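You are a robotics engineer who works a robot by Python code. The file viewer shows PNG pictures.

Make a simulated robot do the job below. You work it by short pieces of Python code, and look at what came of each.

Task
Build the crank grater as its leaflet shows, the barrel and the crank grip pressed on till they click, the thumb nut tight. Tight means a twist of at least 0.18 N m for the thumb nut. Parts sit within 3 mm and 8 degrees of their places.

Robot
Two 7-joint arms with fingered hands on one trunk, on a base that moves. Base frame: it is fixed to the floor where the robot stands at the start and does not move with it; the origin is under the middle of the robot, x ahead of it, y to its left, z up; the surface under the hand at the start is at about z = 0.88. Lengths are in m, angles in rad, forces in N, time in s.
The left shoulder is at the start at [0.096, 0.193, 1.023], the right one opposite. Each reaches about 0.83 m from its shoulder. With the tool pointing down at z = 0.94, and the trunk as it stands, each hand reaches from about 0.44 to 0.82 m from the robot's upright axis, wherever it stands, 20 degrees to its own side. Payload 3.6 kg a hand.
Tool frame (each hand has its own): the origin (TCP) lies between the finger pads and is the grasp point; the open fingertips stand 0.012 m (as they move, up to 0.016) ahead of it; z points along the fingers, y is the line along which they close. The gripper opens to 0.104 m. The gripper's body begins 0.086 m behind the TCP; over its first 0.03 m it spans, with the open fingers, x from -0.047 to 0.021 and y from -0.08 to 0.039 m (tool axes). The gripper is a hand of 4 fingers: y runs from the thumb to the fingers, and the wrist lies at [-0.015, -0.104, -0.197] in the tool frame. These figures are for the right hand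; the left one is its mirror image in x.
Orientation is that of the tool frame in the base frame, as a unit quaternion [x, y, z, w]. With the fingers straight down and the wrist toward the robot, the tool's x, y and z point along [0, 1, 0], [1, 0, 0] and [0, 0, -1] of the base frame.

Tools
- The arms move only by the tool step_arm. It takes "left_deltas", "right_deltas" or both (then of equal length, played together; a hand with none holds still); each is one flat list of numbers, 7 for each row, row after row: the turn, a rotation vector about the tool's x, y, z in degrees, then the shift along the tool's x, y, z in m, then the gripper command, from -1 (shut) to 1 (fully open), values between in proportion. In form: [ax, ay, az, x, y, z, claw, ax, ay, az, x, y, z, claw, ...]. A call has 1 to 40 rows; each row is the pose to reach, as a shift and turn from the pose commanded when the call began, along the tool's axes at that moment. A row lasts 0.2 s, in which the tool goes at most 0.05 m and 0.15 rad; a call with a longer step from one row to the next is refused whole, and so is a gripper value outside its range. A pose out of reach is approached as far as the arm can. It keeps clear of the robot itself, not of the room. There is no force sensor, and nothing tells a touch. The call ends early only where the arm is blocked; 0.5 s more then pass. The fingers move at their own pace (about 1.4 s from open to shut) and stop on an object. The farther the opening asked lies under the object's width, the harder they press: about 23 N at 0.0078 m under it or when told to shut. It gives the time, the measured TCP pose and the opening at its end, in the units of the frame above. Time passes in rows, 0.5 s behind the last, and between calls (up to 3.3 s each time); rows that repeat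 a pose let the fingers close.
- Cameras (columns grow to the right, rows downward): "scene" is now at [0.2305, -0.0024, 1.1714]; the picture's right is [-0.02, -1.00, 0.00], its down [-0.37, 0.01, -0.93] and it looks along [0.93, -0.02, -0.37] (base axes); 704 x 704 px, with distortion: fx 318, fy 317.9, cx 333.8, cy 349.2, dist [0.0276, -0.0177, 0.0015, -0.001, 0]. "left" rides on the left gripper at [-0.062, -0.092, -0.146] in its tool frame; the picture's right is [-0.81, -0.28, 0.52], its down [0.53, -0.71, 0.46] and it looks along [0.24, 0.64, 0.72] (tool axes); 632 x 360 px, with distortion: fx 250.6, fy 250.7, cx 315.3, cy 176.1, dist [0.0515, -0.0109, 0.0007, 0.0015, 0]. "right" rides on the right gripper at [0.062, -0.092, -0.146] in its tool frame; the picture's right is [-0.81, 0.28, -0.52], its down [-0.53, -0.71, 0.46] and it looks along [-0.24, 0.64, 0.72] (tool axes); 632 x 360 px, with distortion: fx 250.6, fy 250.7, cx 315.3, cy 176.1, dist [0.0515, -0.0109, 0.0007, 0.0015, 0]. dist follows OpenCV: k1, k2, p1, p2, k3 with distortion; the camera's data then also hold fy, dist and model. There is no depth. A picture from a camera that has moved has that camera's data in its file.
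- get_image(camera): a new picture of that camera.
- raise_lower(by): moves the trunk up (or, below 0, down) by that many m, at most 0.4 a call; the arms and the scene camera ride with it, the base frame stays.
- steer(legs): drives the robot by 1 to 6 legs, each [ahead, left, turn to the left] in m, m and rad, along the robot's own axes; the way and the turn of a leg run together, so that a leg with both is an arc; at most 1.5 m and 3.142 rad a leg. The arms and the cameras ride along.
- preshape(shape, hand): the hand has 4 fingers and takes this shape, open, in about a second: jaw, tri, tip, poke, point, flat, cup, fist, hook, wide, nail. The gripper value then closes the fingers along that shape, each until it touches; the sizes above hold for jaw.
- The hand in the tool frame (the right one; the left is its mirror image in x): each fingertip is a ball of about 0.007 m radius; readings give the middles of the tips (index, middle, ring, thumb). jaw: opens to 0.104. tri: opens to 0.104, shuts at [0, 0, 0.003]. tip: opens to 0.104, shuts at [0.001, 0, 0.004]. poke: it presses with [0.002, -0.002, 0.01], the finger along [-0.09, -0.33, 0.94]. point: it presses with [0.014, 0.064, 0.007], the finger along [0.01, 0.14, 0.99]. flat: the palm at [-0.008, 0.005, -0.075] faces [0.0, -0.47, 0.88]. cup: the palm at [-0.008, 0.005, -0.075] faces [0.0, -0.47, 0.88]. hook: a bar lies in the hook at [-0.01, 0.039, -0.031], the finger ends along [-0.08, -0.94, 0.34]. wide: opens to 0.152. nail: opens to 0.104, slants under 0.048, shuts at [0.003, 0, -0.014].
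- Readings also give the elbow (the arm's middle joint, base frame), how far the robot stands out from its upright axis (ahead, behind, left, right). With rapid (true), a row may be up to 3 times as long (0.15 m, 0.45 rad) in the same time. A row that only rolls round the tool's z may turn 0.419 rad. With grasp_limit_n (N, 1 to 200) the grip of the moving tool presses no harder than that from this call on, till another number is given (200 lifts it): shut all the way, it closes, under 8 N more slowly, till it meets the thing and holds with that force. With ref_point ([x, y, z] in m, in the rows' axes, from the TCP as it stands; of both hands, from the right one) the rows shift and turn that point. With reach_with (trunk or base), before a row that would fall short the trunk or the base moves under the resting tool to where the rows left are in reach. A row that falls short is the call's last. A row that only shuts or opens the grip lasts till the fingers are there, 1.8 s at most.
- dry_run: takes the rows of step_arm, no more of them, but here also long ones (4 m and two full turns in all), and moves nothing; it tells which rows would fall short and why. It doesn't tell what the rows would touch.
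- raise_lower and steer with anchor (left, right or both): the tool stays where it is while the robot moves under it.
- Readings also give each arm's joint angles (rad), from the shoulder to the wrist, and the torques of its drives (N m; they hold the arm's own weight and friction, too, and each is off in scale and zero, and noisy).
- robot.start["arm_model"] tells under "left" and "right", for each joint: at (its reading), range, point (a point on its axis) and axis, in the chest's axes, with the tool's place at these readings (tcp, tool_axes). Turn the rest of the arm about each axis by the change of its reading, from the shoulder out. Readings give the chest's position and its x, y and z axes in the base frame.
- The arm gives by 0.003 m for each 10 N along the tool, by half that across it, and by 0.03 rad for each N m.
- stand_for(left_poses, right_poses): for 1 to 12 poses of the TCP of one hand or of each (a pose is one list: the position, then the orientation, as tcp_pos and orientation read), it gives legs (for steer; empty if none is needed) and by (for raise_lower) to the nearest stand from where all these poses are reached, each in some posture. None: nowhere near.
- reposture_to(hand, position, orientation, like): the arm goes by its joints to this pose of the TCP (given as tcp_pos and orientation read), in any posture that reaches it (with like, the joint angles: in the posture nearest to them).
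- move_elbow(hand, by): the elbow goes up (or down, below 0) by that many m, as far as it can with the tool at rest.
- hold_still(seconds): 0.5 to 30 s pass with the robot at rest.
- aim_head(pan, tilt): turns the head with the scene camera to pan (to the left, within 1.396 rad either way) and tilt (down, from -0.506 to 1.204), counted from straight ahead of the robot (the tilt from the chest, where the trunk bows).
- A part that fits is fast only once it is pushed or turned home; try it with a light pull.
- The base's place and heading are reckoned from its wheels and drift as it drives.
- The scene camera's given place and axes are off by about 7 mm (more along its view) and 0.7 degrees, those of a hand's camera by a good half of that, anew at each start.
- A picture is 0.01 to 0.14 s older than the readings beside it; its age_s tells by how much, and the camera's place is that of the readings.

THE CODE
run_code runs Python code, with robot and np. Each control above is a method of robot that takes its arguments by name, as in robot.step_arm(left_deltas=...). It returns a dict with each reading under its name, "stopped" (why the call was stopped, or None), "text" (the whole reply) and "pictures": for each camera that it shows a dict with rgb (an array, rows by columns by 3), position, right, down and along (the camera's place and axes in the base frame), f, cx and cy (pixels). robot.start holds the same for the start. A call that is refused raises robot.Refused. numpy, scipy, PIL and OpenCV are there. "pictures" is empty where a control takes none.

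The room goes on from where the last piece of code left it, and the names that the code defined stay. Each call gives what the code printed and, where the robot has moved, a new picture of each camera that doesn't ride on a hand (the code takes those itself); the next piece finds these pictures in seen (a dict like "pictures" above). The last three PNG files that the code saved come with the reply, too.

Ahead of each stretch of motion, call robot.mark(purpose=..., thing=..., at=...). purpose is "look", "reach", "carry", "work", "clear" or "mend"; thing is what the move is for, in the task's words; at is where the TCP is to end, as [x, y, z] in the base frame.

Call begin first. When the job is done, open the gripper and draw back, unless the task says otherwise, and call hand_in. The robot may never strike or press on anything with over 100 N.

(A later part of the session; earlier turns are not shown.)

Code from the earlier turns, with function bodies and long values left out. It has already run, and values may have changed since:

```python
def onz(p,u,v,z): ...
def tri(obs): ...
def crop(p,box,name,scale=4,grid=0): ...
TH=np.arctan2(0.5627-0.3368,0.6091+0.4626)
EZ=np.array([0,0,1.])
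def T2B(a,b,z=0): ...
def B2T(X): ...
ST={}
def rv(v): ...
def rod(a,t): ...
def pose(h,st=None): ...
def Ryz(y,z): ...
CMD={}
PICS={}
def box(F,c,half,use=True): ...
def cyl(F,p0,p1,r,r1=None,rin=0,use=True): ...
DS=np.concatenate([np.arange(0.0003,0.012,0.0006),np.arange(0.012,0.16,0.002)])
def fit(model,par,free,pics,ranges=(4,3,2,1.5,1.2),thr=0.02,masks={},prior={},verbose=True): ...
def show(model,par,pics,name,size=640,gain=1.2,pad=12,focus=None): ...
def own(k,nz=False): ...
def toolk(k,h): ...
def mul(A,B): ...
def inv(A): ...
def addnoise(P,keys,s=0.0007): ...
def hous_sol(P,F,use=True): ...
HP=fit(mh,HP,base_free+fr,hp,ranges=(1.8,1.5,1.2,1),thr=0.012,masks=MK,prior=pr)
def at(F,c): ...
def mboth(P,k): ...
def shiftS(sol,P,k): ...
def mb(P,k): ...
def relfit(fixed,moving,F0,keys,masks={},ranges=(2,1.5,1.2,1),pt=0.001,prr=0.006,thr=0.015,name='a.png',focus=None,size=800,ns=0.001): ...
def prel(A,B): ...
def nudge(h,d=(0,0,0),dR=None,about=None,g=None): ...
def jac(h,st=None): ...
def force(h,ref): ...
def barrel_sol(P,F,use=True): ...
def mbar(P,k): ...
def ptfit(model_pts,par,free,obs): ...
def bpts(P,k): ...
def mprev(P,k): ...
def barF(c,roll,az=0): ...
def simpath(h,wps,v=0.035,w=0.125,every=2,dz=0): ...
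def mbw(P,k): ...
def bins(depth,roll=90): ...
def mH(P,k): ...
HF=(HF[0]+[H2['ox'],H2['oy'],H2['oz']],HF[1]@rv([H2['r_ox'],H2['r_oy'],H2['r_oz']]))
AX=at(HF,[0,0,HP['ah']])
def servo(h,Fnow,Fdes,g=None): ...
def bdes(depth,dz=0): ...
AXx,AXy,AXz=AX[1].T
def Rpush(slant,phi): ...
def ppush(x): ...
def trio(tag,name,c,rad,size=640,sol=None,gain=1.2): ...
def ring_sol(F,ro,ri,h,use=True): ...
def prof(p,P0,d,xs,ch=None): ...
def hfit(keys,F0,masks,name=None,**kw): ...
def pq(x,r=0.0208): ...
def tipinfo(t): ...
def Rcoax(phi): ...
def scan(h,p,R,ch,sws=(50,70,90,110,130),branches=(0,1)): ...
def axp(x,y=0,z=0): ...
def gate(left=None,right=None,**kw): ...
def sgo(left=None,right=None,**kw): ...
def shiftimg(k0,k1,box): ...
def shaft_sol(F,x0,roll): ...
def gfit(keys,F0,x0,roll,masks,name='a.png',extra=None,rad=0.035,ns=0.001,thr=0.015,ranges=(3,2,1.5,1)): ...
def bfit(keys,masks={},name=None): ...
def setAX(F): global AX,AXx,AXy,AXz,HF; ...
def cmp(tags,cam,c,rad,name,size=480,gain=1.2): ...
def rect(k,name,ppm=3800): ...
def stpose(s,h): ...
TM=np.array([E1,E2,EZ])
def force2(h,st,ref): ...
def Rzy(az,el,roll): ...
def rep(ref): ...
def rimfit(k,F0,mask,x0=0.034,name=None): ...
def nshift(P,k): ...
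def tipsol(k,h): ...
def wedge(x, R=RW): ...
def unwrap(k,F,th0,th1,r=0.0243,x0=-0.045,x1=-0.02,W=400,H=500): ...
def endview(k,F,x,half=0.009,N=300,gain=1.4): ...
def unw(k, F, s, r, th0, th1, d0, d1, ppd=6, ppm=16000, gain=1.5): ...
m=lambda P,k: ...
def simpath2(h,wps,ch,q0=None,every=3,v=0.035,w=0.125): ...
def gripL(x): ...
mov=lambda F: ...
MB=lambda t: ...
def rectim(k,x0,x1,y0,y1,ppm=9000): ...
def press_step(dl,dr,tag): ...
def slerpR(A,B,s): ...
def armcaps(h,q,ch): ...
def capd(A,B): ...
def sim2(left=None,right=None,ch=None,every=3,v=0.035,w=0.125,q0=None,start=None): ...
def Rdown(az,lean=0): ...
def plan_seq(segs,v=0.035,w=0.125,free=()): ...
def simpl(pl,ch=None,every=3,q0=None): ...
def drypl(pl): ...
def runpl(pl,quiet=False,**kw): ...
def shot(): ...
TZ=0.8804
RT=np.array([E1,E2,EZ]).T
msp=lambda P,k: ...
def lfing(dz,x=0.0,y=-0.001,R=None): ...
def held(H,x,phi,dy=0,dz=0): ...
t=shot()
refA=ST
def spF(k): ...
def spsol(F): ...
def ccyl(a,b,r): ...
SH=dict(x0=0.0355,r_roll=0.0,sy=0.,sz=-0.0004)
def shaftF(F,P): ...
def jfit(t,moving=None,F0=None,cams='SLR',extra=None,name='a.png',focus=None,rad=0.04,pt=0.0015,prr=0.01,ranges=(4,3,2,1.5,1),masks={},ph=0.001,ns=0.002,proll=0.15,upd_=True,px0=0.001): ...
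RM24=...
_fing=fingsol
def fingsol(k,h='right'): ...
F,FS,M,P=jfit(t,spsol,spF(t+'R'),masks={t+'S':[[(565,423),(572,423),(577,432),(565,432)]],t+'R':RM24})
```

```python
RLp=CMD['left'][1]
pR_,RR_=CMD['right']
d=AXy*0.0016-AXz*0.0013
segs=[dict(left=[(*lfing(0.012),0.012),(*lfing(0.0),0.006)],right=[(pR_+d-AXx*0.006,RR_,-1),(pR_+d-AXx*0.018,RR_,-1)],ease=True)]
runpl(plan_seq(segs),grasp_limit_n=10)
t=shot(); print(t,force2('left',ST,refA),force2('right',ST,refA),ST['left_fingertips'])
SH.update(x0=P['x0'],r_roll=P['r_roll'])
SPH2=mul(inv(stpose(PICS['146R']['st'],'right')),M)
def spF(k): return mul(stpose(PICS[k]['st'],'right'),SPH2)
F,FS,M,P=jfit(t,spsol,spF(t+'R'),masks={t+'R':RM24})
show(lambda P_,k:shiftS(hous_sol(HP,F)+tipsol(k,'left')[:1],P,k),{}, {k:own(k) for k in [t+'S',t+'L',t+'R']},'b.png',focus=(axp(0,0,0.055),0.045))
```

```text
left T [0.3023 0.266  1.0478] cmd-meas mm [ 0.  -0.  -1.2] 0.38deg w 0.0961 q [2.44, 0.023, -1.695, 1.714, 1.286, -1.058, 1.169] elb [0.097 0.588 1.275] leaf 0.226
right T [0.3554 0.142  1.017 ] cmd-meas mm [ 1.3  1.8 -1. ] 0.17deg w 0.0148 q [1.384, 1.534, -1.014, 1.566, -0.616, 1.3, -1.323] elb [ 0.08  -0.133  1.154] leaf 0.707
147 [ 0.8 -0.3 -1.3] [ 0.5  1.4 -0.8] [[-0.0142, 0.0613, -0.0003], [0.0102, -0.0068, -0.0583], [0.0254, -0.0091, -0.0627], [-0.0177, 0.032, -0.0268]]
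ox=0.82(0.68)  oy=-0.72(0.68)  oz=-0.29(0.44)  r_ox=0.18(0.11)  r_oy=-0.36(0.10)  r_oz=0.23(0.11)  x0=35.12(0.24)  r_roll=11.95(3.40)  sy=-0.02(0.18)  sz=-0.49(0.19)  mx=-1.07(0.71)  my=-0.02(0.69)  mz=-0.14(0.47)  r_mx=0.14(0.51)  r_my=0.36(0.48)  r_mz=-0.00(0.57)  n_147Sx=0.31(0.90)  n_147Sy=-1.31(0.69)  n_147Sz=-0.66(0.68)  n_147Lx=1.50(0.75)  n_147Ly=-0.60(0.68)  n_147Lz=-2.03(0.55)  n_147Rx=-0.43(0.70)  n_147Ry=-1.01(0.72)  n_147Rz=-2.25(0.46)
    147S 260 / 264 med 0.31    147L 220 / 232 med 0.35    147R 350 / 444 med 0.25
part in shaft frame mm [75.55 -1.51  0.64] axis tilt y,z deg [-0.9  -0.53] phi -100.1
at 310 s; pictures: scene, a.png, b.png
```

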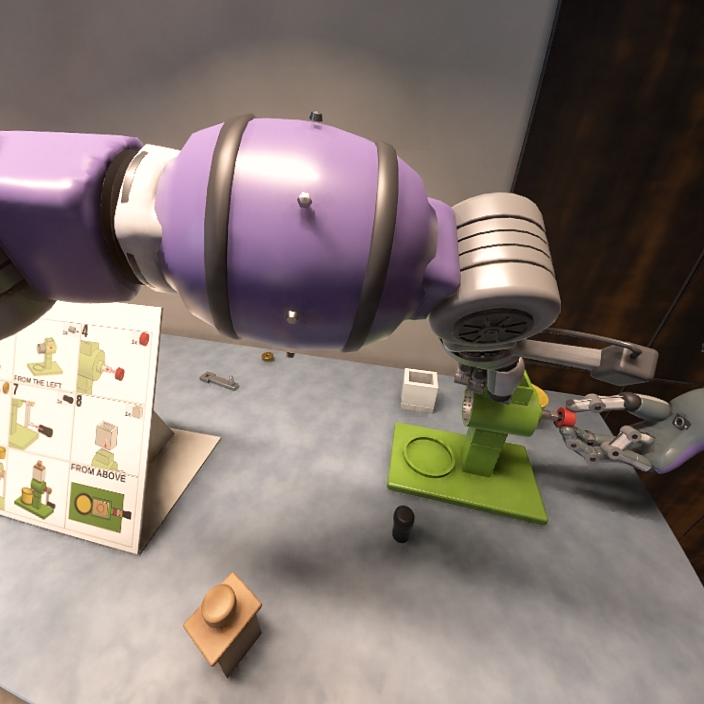

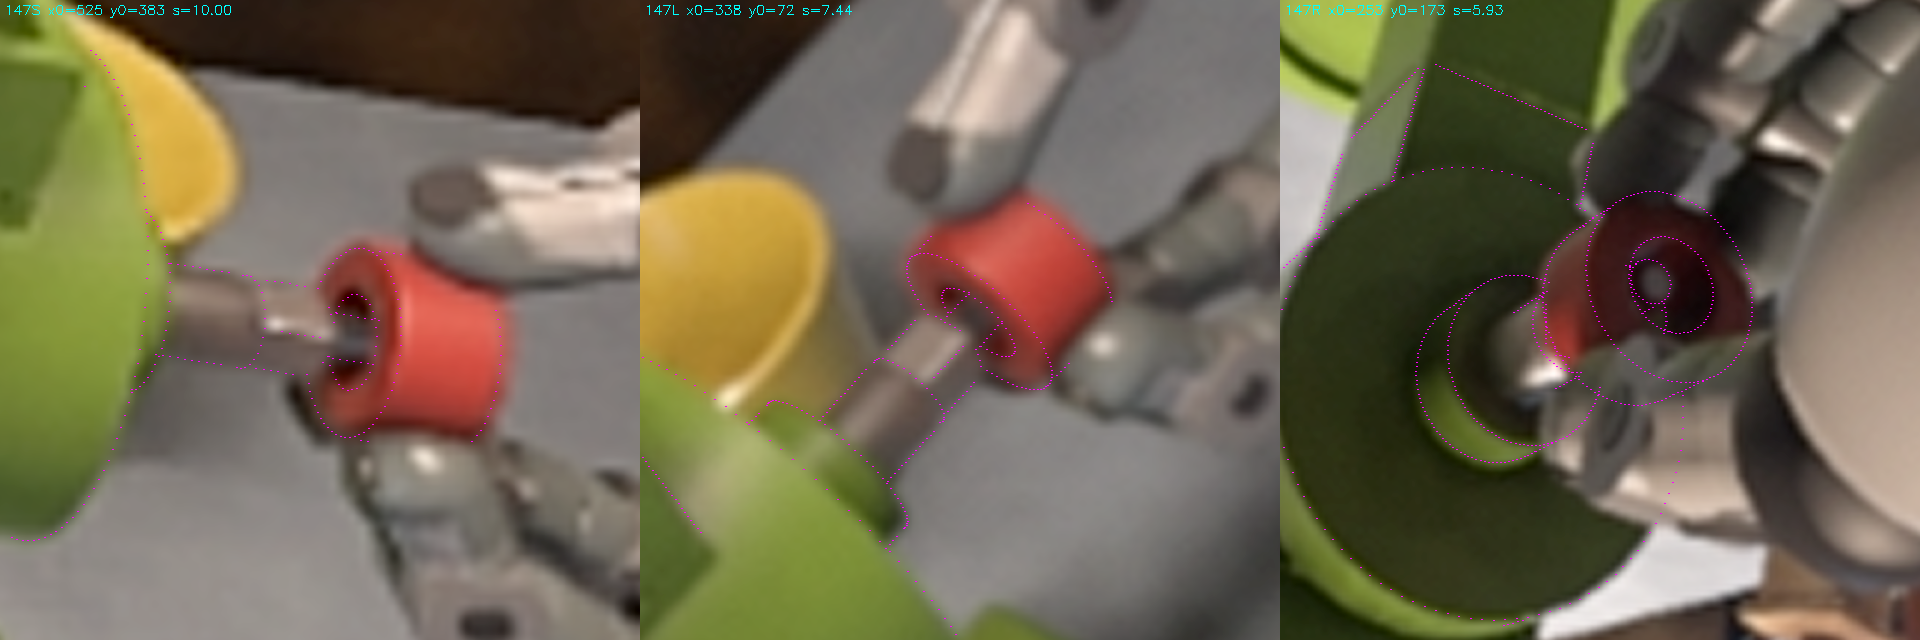

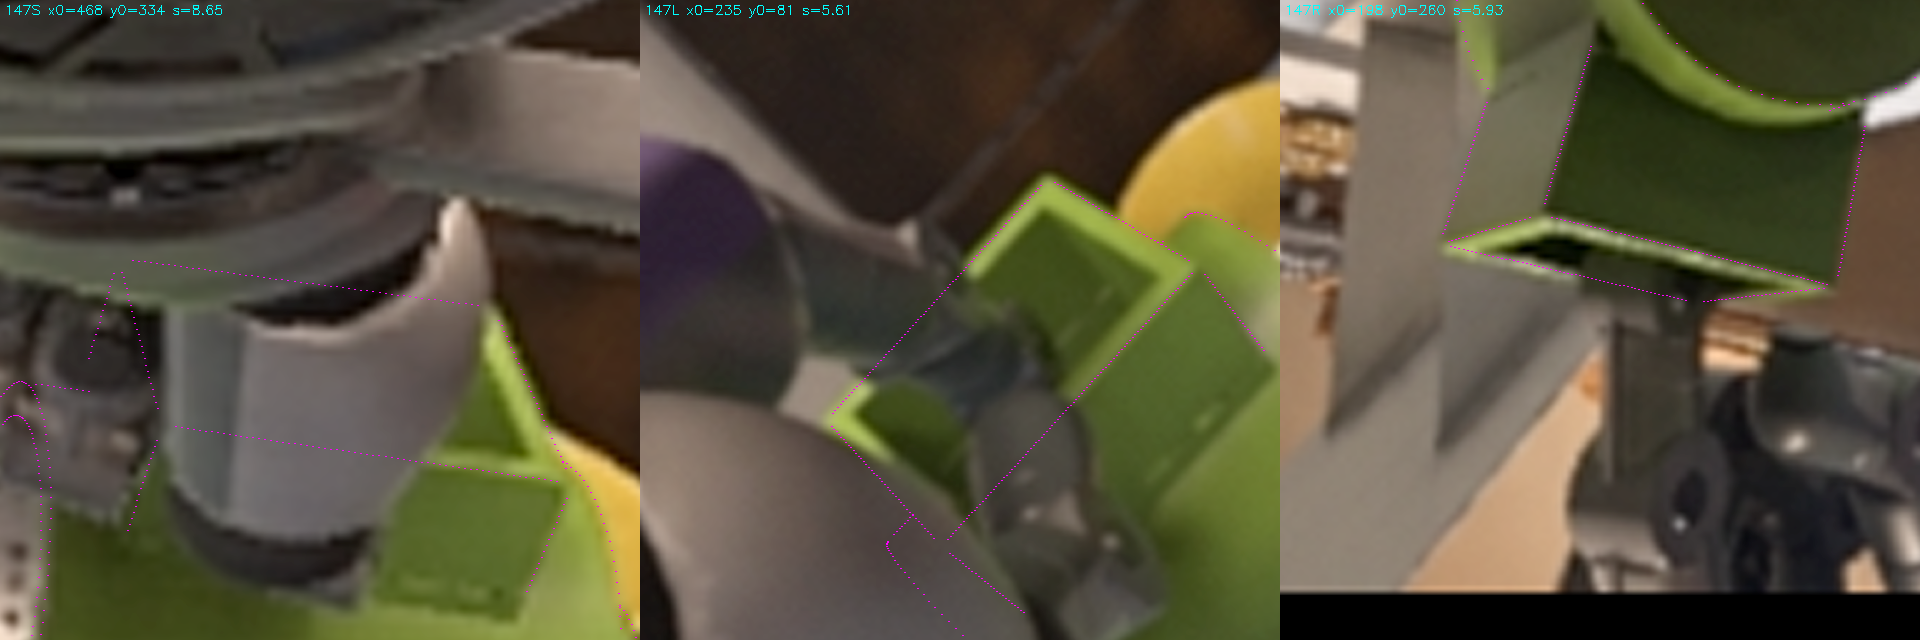

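```python
segs=[dict(left=[nudge('left',-EZ*0.008)],right=[nudge('right',AXy*0.0014-AXz*0.0006-AXx*0.002)],n=3)]
runpl(plan_seq(segs),grasp_limit_n=10)
t=shot(); print(t,force2('left',ST,refA),force2('right',ST,refA),ST['left_fingertips'])
SPH2=mul(inv(stpose(PICS['147R']['st'],'right')),M)
F,FS,M,P=jfit(t,spsol,spF(t+'R'),masks={t+'R':RM24},ranges=(3,2,1.5,1))
```

```text
left T [0.3022 0.2657 1.0432] cmd-meas mm [ 0.1  0.3 -4.6] 0.56deg w 0.0001 q [2.429, 0.023, -1.703, 1.724, 1.258, -1.051, 1.187] elb [0.097 0.588 1.272] leaf 0.224
right T [0.3569 0.1442 1.0154] cmd-meas mm [1.2 1.7 0. ] 0.17deg w 0.0148 q [1.384, 1.524, -1.012, 1.56, -0.621, 1.3, -1.319] elb [ 0.082 -0.132  1.152] leaf 0.705
148 [-0.  -0.2 -6.2] [ 0.6  1.8 -0.8] [[-0.0142, 0.0638, 0.0002], [0.0102, -0.0068, -0.0583], [0.0254, -0.0091, -0.0627], [-0.0177, 0.032, -0.0268]]
ox=0.71(0.68)  oy=-0.60(0.68)  oz=-0.30(0.44)  r_ox=0.14(0.11)  r_oy=-0.32(0.10)  r_oz=0.16(0.11)  x0=35.13(0.24)  r_roll=11.45(3.46)  sy=-0.26(0.21)  sz=-0.42(0.19)  mx=-0.19(0.72)  my=-0.06(0.69)  mz=0.92(0.47)  r_mx=0.02(0.50)  r_my=0.40(0.49)  r_mz=-0.00(0.57)  n_148Sx=0.28(0.92)  n_148Sy=-1.34(0.69)  n_148Sz=-0.58(0.69)  n_148Lx=2.06(0.74)  n_148Ly=-1.24(0.68)  n_148Lz=-1.30(0.55)  n_148Rx=0.17(0.70)  n_148Ry=0.06(0.73)  n_148Rz=-1.29(0.46)
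    148S 242 / 259 med 0.29    148L 214 / 223 med 0.30    148R 344 / 440 med 0.24
part in shaft frame mm [73.52  0.14 -0.05] axis tilt y,z deg [-1.23 -0.44] phi -100.1
at 311 s; pictures: scene, a.png
```

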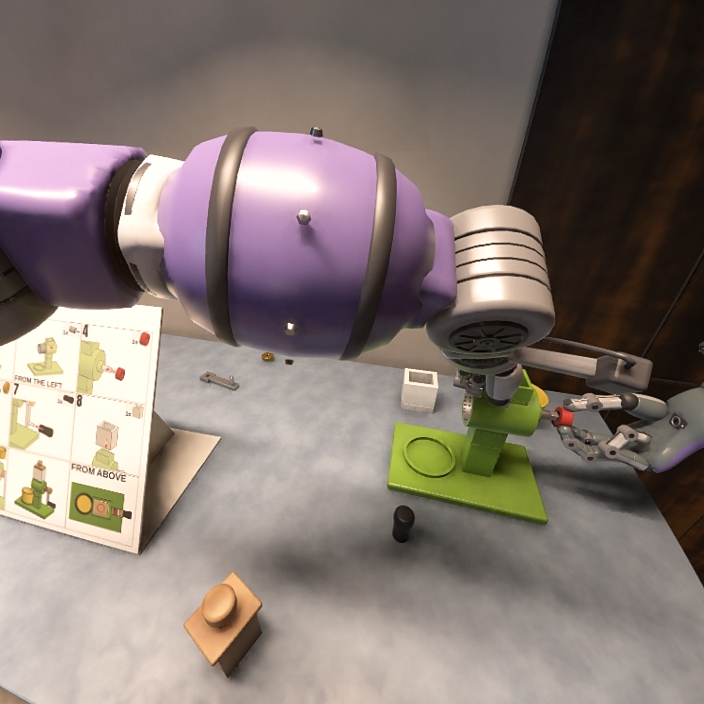

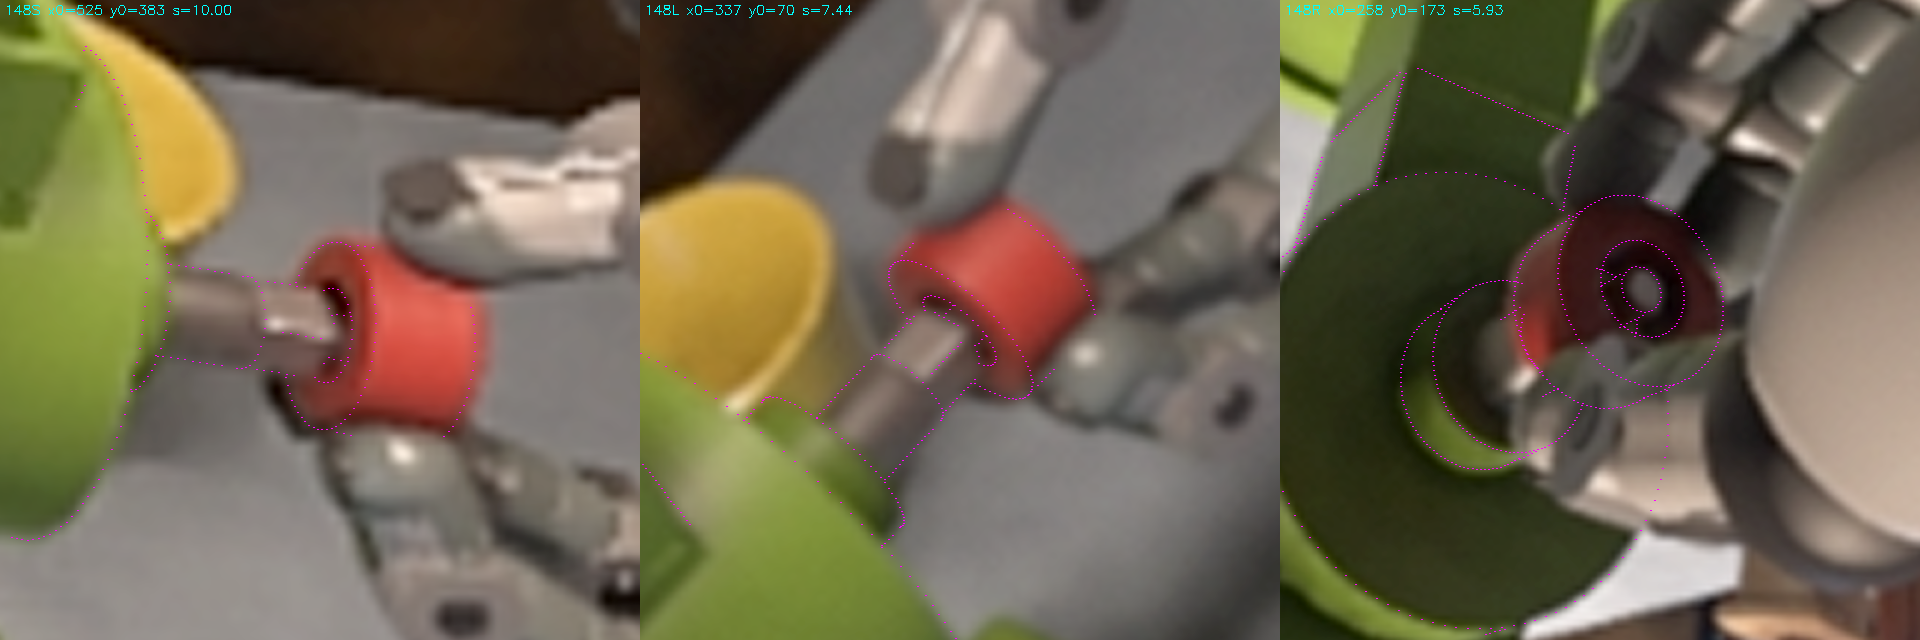

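```python
setAX((HF[0],F[1]))
def rF(ref): 
    f=force2('right',ST,ref); fb=TM.T@f; return np.round(AX[1].T@fb,1)
refB=ST
runpl(plan_seq([dict(left=[nudge('left',-EZ*0.003)],right=[nudge('right',-AXx*0.006)],n=3)]),quiet=True,grasp_limit_n=10)
print(B2T(pose('right')[0]),rF(refB),force2('left',ST,refA))
if rF(refB)[0]>-3:
    runpl(plan_seq([dict(right=[nudge('right',-AXx*0.0075)],n=3)]),quiet=True,grasp_limit_n=10)
    print(B2T(pose('right')[0]),rF(refB),force2('left',ST,refA))
t=shot()
F,FS,M,P=jfit(t,spsol,spF(t+'R'),masks={t+'R':RM24},ranges=(3,2,1.5,1),px0=0.002)
```

```text
AX [0.3557 0.2322 1.0179] dir [-0.29 -0.02]
[0.3561 0.15   1.0163] [0.3 0.1 0.6] [-0.7  0.2 -8.7]
[0.3563 0.16   1.015 ] [ 0.6 -0.2  0.2] [ -1.7   0.7 -10. ]
ox=0.61(0.68)  oy=-0.28(0.68)  oz=-0.34(0.44)  r_ox=0.04(0.10)  r_oy=0.09(0.10)  r_oz=0.03(0.10)  x0=34.85(0.32)  r_roll=8.26(6.27)  sy=-0.08(0.20)  sz=-0.39(0.19)  mx=0.28(0.71)  my=-0.95(0.69)  mz=0.72(0.48)  r_mx=0.19(0.50)  r_my=0.34(0.50)  r_mz=-0.00(0.57)  n_149Sx=0.31(0.92)  n_149Sy=-1.59(0.69)  n_149Sz=-0.47(0.70)  n_149Lx=2.42(0.75)  n_149Ly=-0.62(0.68)  n_149Lz=-1.63(0.54)  n_149Rx=0.21(0.70)  n_149Ry=-0.60(0.74)  n_149Rz=-2.04(0.46)
    149S 236 / 240 med 0.34    149L 197 / 209 med 0.38    149R 332 / 457 med 0.23
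part in shaft frame mm [58.96 -0.49 -0.55] axis tilt y,z deg [-1.07 -0.54] phi -100.1
at 313 s; pictures: scene, a.png
```

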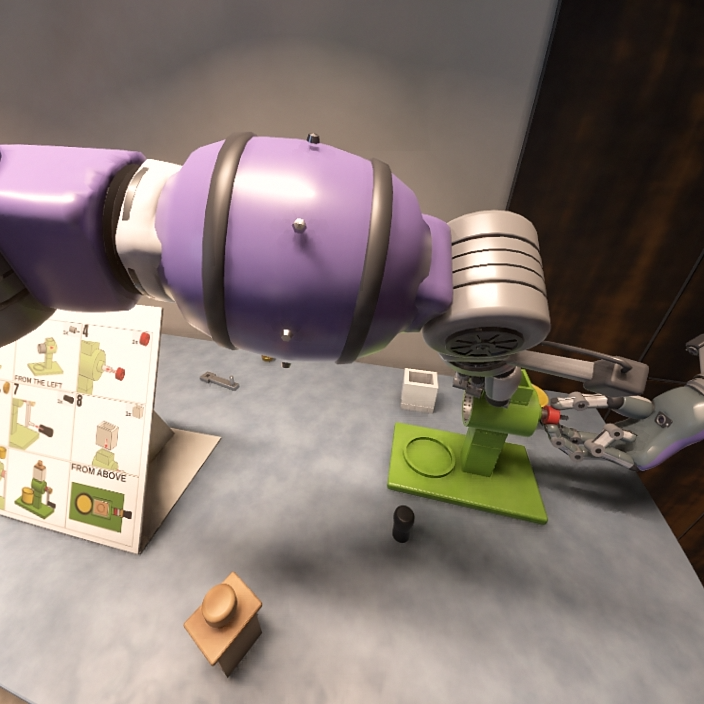

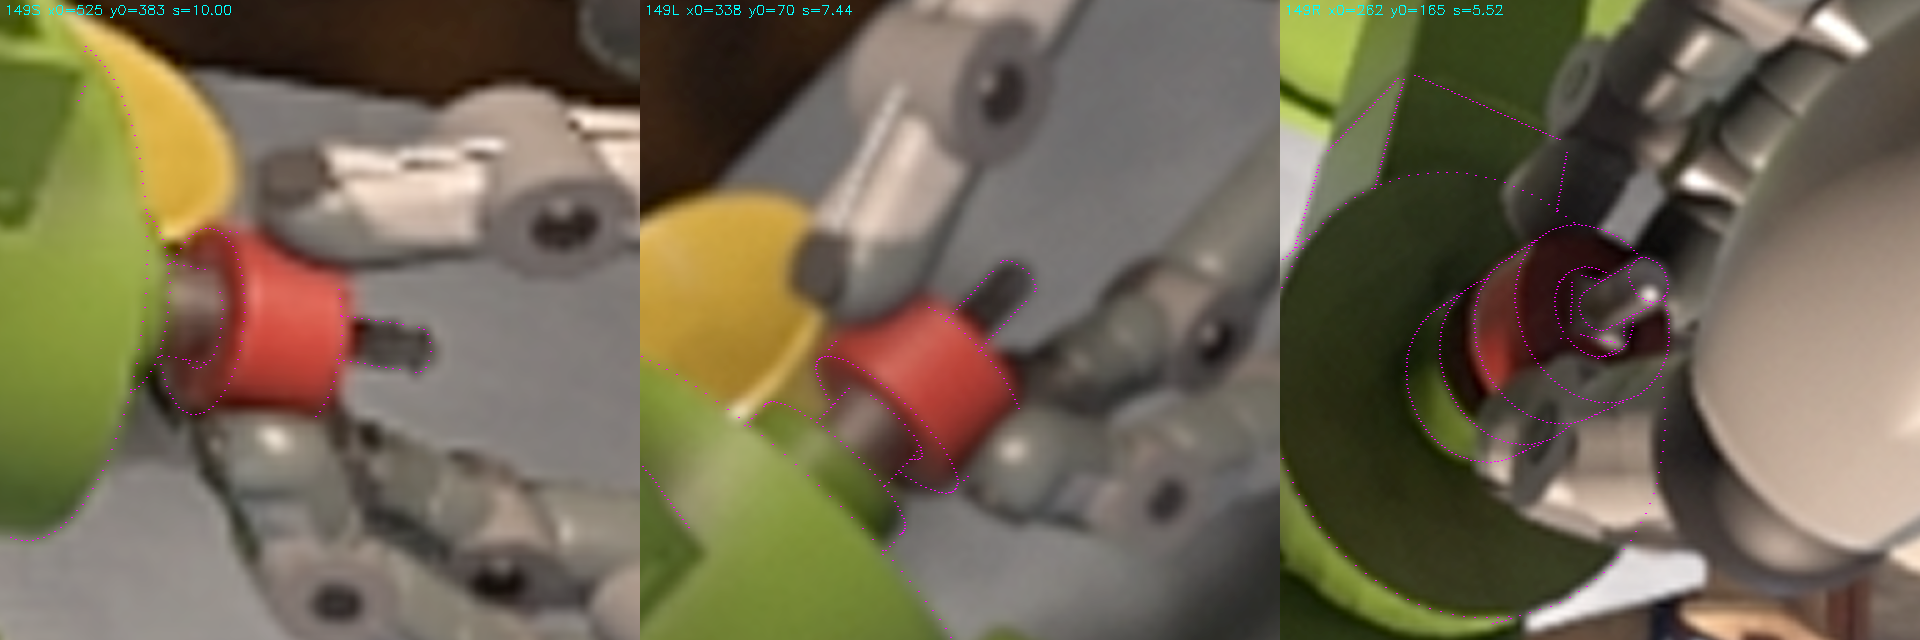

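```python
runpl(plan_seq([dict(right=[nudge('right',-AXx*0.009+AXz*0.0004+AXy*0.0003)],n=3)]),quiet=True,grasp_limit_n=10)
print(B2T(pose('right')[0]),rF(refB),force2('left',ST,refA))
t=shot()
F,FS,M,P=jfit(t,spsol,spF(t+'R'),masks={t+'R':RM24},ranges=(3,2,1.5,1),px0=0.002,focus=axp(0.062),rad=0.035)
```

```text
[0.3563 0.1675 1.0167] [-0.9  0.9  1. ] [ -1.6   1.2 -10.2]
ox=0.71(0.68)  oy=-0.30(0.68)  oz=-0.29(0.44)  r_ox=0.13(0.10)  r_oy=-0.08(0.10)  r_oz=-0.06(0.10)  x0=34.82(0.27)  r_roll=7.35(3.09)  sy=-0.05(0.18)  sz=-0.45(0.16)  mx=0.69(0.72)  my=-0.76(0.70)  mz=0.03(0.50)  r_mx=0.02(0.54)  r_my=0.28(0.51)  r_mz=-0.00(0.57)  n_150Sx=0.89(0.93)  n_150Sy=-1.82(0.70)  n_150Sz=-1.08(0.72)  n_150Lx=2.59(0.74)  n_150Ly=-0.65(0.68)  n_150Lz=-1.78(0.54)  n_150Rx=0.58(0.70)  n_150Ry=-0.06(0.73)  n_150Rz=-1.65(0.45)
    150S 220 / 232 med 0.30    150L 191 / 198 med 0.30    150R 334 / 495 med 0.19
part in shaft frame mm [51.44  0.04  0.3 ] axis tilt y,z deg [-0.97 -0.53] phi -100.1
at 314 s; pictures: scene, a.png
```

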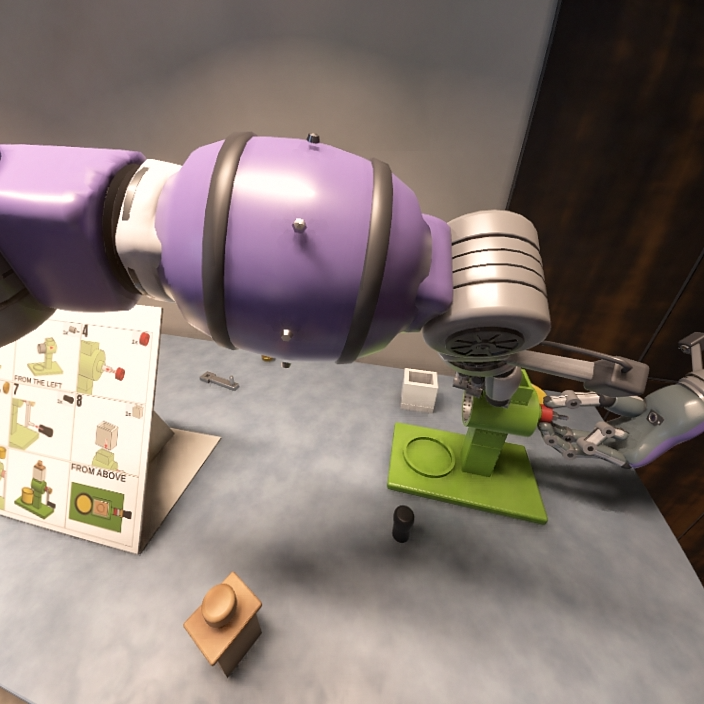

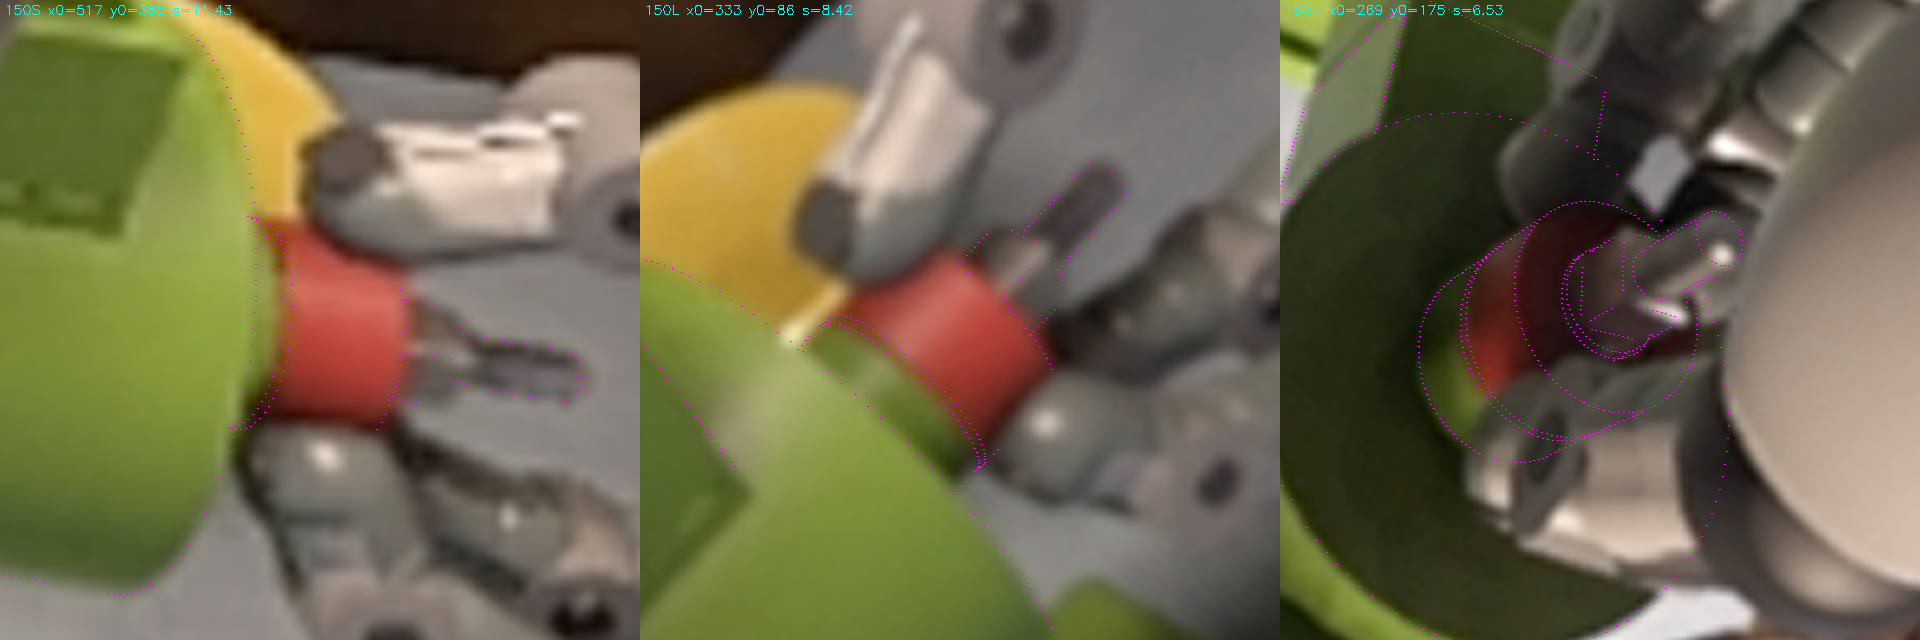

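```python
p=own('142R')
hub=onz(p,256.5,76.5,TZ+0.009); pin=onz(p,273,120.5,TZ+0.008); print(B2T(hub),B2T(pin),np.linalg.norm(hub-pin))
d=B2T(pin)-B2T(hub)
CK=dict(a=B2T(hub)[0],b=B2T(hub)[1],r_az=np.arctan2(d[1],d[0]),hw=0.011,ht=0.009,bw=0.007,bt=0.008,Le=0.078,Lp=np.linalg.norm(hub-pin),rp=0.004,hp=0.028,sq=0.004)
def crank_sol(F,C=None):
    C=C or CK
    return [box(F,[0,0,C['ht']/2],[C['hw'],C['hw'],C['ht']/2]),box(F,[(C['hw']+C['Le'])/2,0,C['bt']/2],[(C['Le']-C['hw'])/2,C['bw'],C['bt']/2]),cyl(F,[C['Lp'],0,C['bt']],[C['Lp'],0,C['hp']],C['rp'])]
def ckF(C): return (T2B(C['a'],C['b'],TZ),RT@rod(EZ,C['r_az']))
keys=['142R','143R','144R','142S','146S']
CK,fr,pr=addnoise(CK,keys[1:],0.0015)
mck=lambda P,k:shiftS(crank_sol(ckF(P),P),P,k); ps={k:own(k) for k in keys}
free=[k for k in CK if k!='sq']
CK=fit(mck,CK,free,ps,ranges=(3,2,1.5,1,1),prior=dict(pr,hw=.002,ht=.002,bw=.002,bt=.002,rp=.001))
show(mck,CK,{k:ps[k] for k in ['142R','143R','146S']},'a.png',size=640,pad=6)
NT=dict(a=0.572,b=0.667)
x=onz(own('142R'),344.5,124.3,TZ+0.012); print(B2T(x))
show(lambda P,k:[cyl((x,RT),[0,0,0],[0,0,.0003],.0003)],{}, {k:own(k) for k in ['142R','143R','13L','146L','142S','146R']},'b.png',focus=(x-EZ*0.005,0.025),size=500)
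```

```text
[0.4704 0.7596 0.8894] [0.4585 0.6926 0.8884] 0.06806303049504418
a=470.40(0.24)  b=759.61(0.37)  r_az=-102.42(0.19)  hw=12.00(0.12)  ht=8.71(0.25)  bw=7.90(0.09)  bt=8.03(0.16)  Le=79.53(0.43)  Lp=69.65(0.42)  rp=3.91(0.11)  hp=28.32(0.28)  n_143Rx=1.10(0.58)  n_143Ry=0.25(0.76)  n_143Rz=0.63(0.59)  n_144Rx=1.26(0.58)  n_144Ry=0.34(0.76)  n_144Rz=0.62(0.59)  n_142Sx=0.87(0.83)  n_142Sy=-0.21(0.98)  n_142Sz=0.62(0.91)  n_146Sx=0.80(0.83)  n_146Sy=-0.16(0.98)  n_146Sz=0.65(0.91)
    142R 120 / 123 med 0.18    143R 155 / 158 med 0.09    144R 157 / 158 med 0.12    142S 64 / 64 med 0.19    146S 62 / 64 med 0.17
[0.5724 0.6656 0.8924]
at 314 s; pictures: a.png, b.png
```

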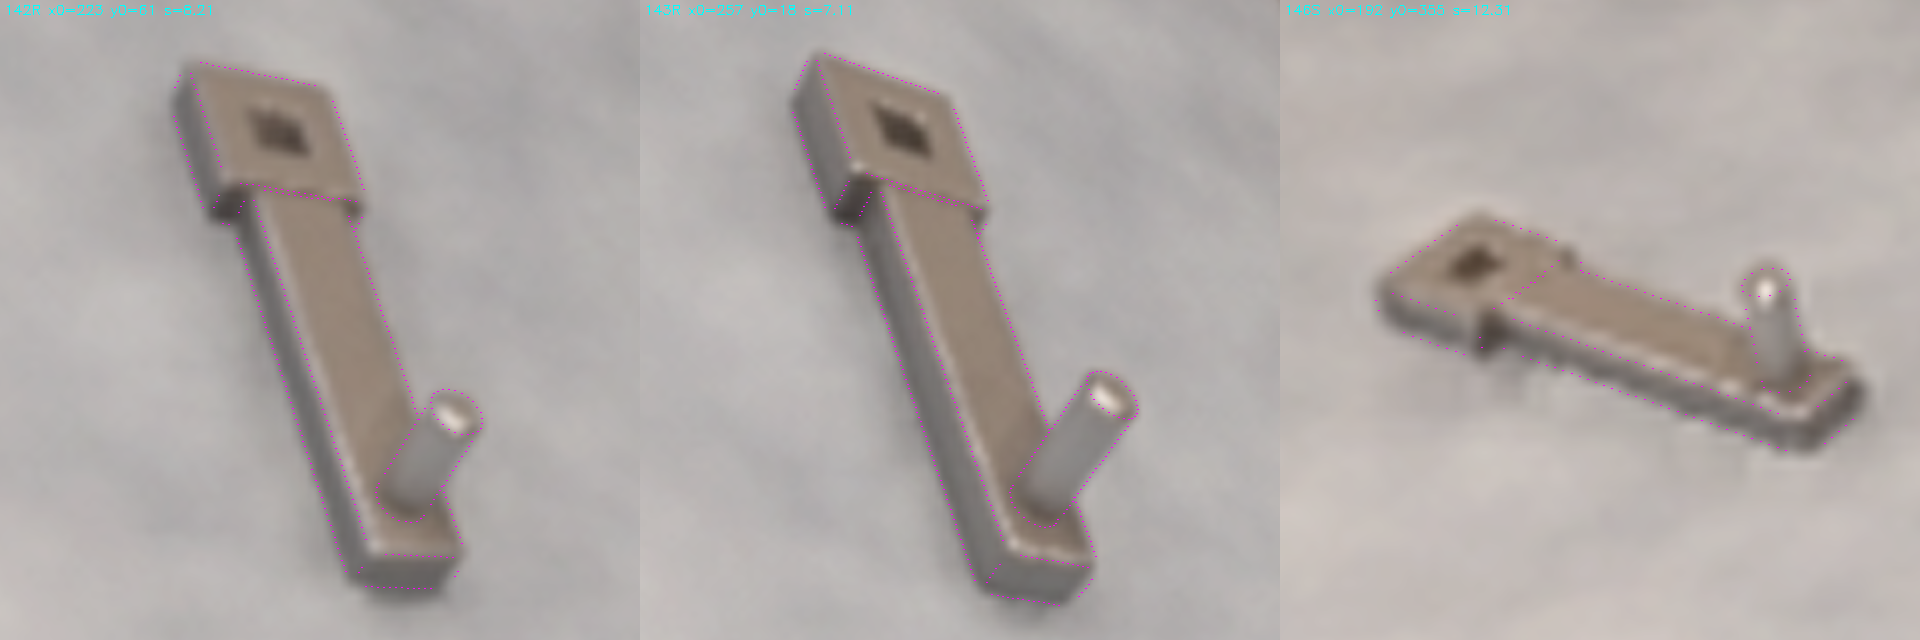

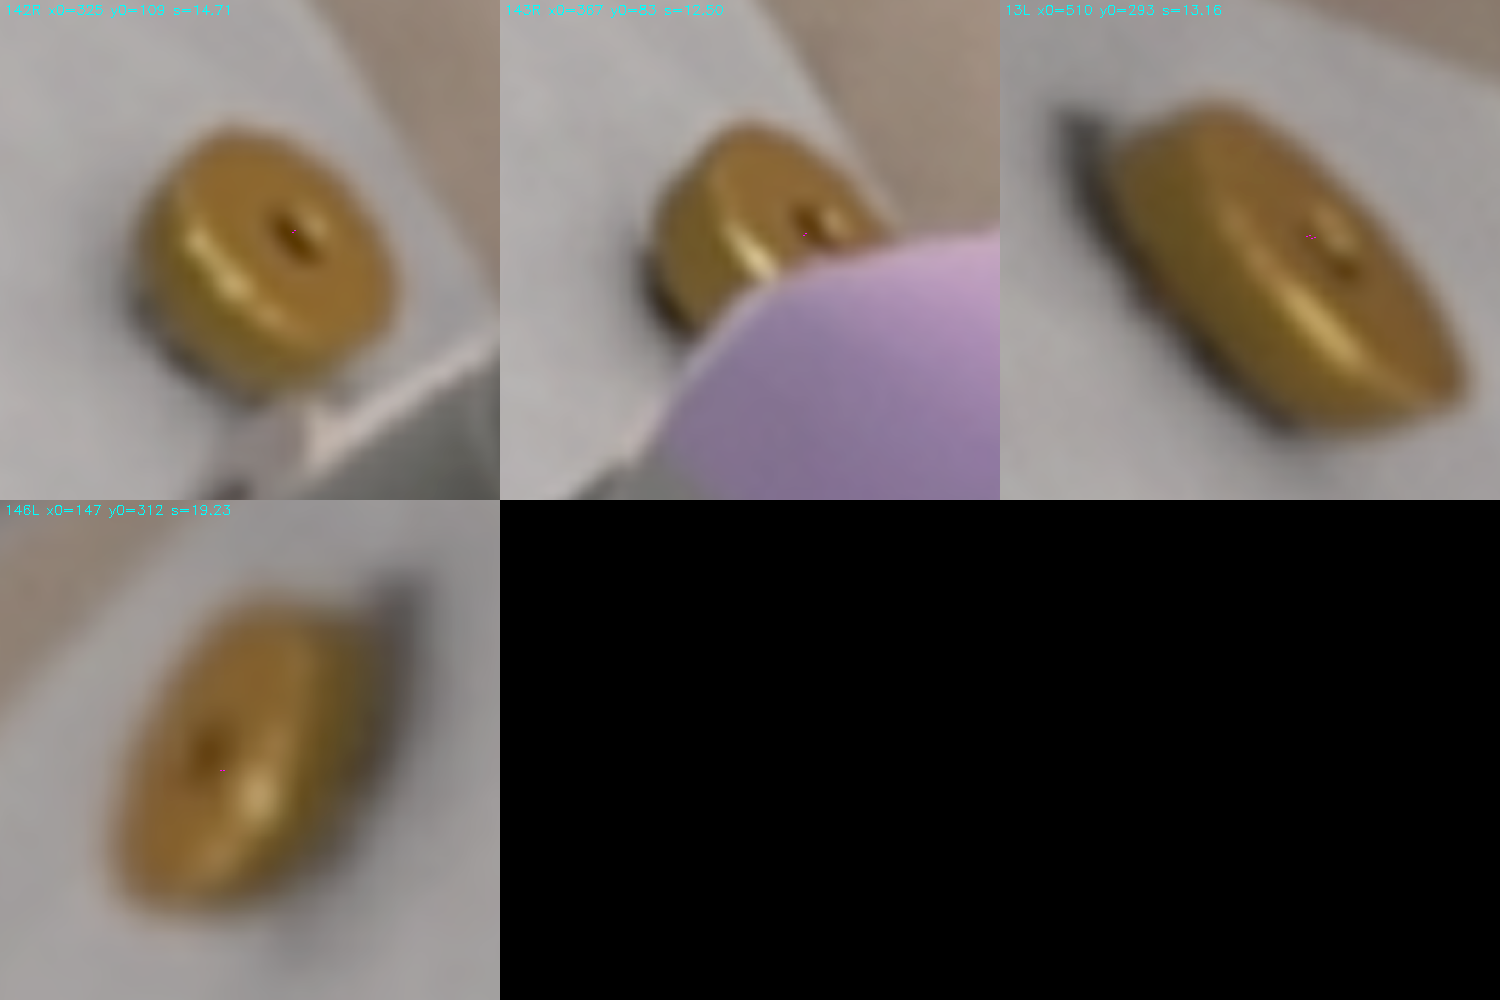

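```python
print(B2T(onz(own('142S'),220,438,TZ)),B2T(onz(own('142S'),173,432,TZ+.002)),B2T(onz(own('142R'),116,112,TZ+.002)),B2T(onz(own('142R'),170,192,TZ+.002)),B2T(onz(own('142R'),0,122,TZ+.002)),B2T(onz(own('142S'),139,552,TZ)))
X,e=tri([(own('142S'),161,308),(own('146R'),185,355)]); print(B2T(X),e)
last=None
for k in sorted([k for k in PICS if k.endswith('S') and k[:-1].isdigit() and 'st' in PICS[k]],key=lambda s:int(s[:-1])):
    st=PICS[k]['st']; o=st['robot x, y, heading']; c=st['chest position']; cur=np.array([*o,c[2]])
    if last is None or np.abs(cur-last).max()>0.015: print(k,B2T([o[0],o[1],0])[:2],'hd %.0f'%np.degrees(o[2]-TH),'chest',B2T(c),st['trunk travel left (down, up)'])
    last=cur
x=onz(own('142R'),344.5,124.3,TZ+0.012)
NT=dict(a=B2T(x)[0],b=B2T(x)[1],R=0.015,z0=0.004,z1=0.012,rn=0.007,ri=0.003)
def nut_sol(F,N=None):
    N=N or NT
    return [cyl(F,[0,0,N['z0']],[0,0,N['z1']],N['R'],rin=N['ri'],use=[0,1,3,4,5]),cyl(F,[0,0,0],[0,0,N['z0']],N['rn'],use=[0,4,5])]
keys=['142R','141S','146S','146L','146R']
NT,fr,pr=addnoise(NT,keys[1:],0.003)
mnt=lambda P,k:shiftS(nut_sol((T2B(P['a'],P['b'],TZ),RT),P),P,k); ps={k:own(k) for k in keys}
NT=fit(mnt,NT,[k for k in NT if k not in('rn','ri')],ps,ranges=(3,2,1.5,1,1),prior=dict(pr,R=.002,z0=.002,z1=.002),masks={'142R':[[(335,134),(355,125),(360,150),(330,150)]]})
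show(mnt,NT,ps,'a.png',size=500,pad=6)
```

```text
[0.3264 0.6445 0.8804] [0.3182 0.7303 0.8824] [0.3144 0.7265 0.8824] [0.3257 0.6419 0.8824] [0.2507 0.725  0.8824] [0.1383 0.6436 0.8804]
[0.3249 0.6806 1.126 ] [array([ 0.1, -2.3]), array([ 1.3, -1.5])]
5S [-0.1879  0.8466] hd -0 chest [-0.193   0.8476  1.3112] [-0.53, 0.006]
6S [-0.1754  0.7615] hd 50 chest [-0.1856  0.752   1.3117] [-0.53, 0.006]
11S [-0.2745  1.1071] hd -35 chest [-0.2833  1.1132  1.3102] [-0.53, 0.006]
12S [-0.2744  1.1073] hd -35 chest [-0.2304  1.0766  1.1775] [-0.4, 0.136]
17S [-0.1895  0.3086] hd -1 chest [-0.1351  0.307   1.1747] [-0.398, 0.138]
69S [-0.1929  0.3027] hd 20 chest [-0.1393  0.3244  1.1747] [-0.399, 0.137]
a=570.80(1.21)  b=664.20(0.62)  R=13.81(0.24)  z0=2.38(0.91)  z1=12.23(0.82)  n_141Sx=0.76(2.02)  n_141Sy=0.30(1.71)  n_141Sz=0.94(1.67)  n_146Sx=0.73(2.01)  n_146Sy=0.04(1.71)  n_146Sz=0.84(1.69)  n_146Lx=2.02(1.45)  n_146Ly=-0.18(2.28)  n_146Lz=1.54(1.53)  n_146Rx=0.18(1.20)  n_146Ry=-0.49(2.87)  n_146Rz=-1.38(1.04)
    142R 28 / 44 med 0.15    141S 27 / 27 med 0.25    146S 27 / 27 med 0.23    146L 36 / 37 med 0.27    146R 28 / 28 med 0.16
at 314 s; pictures: a.png
```

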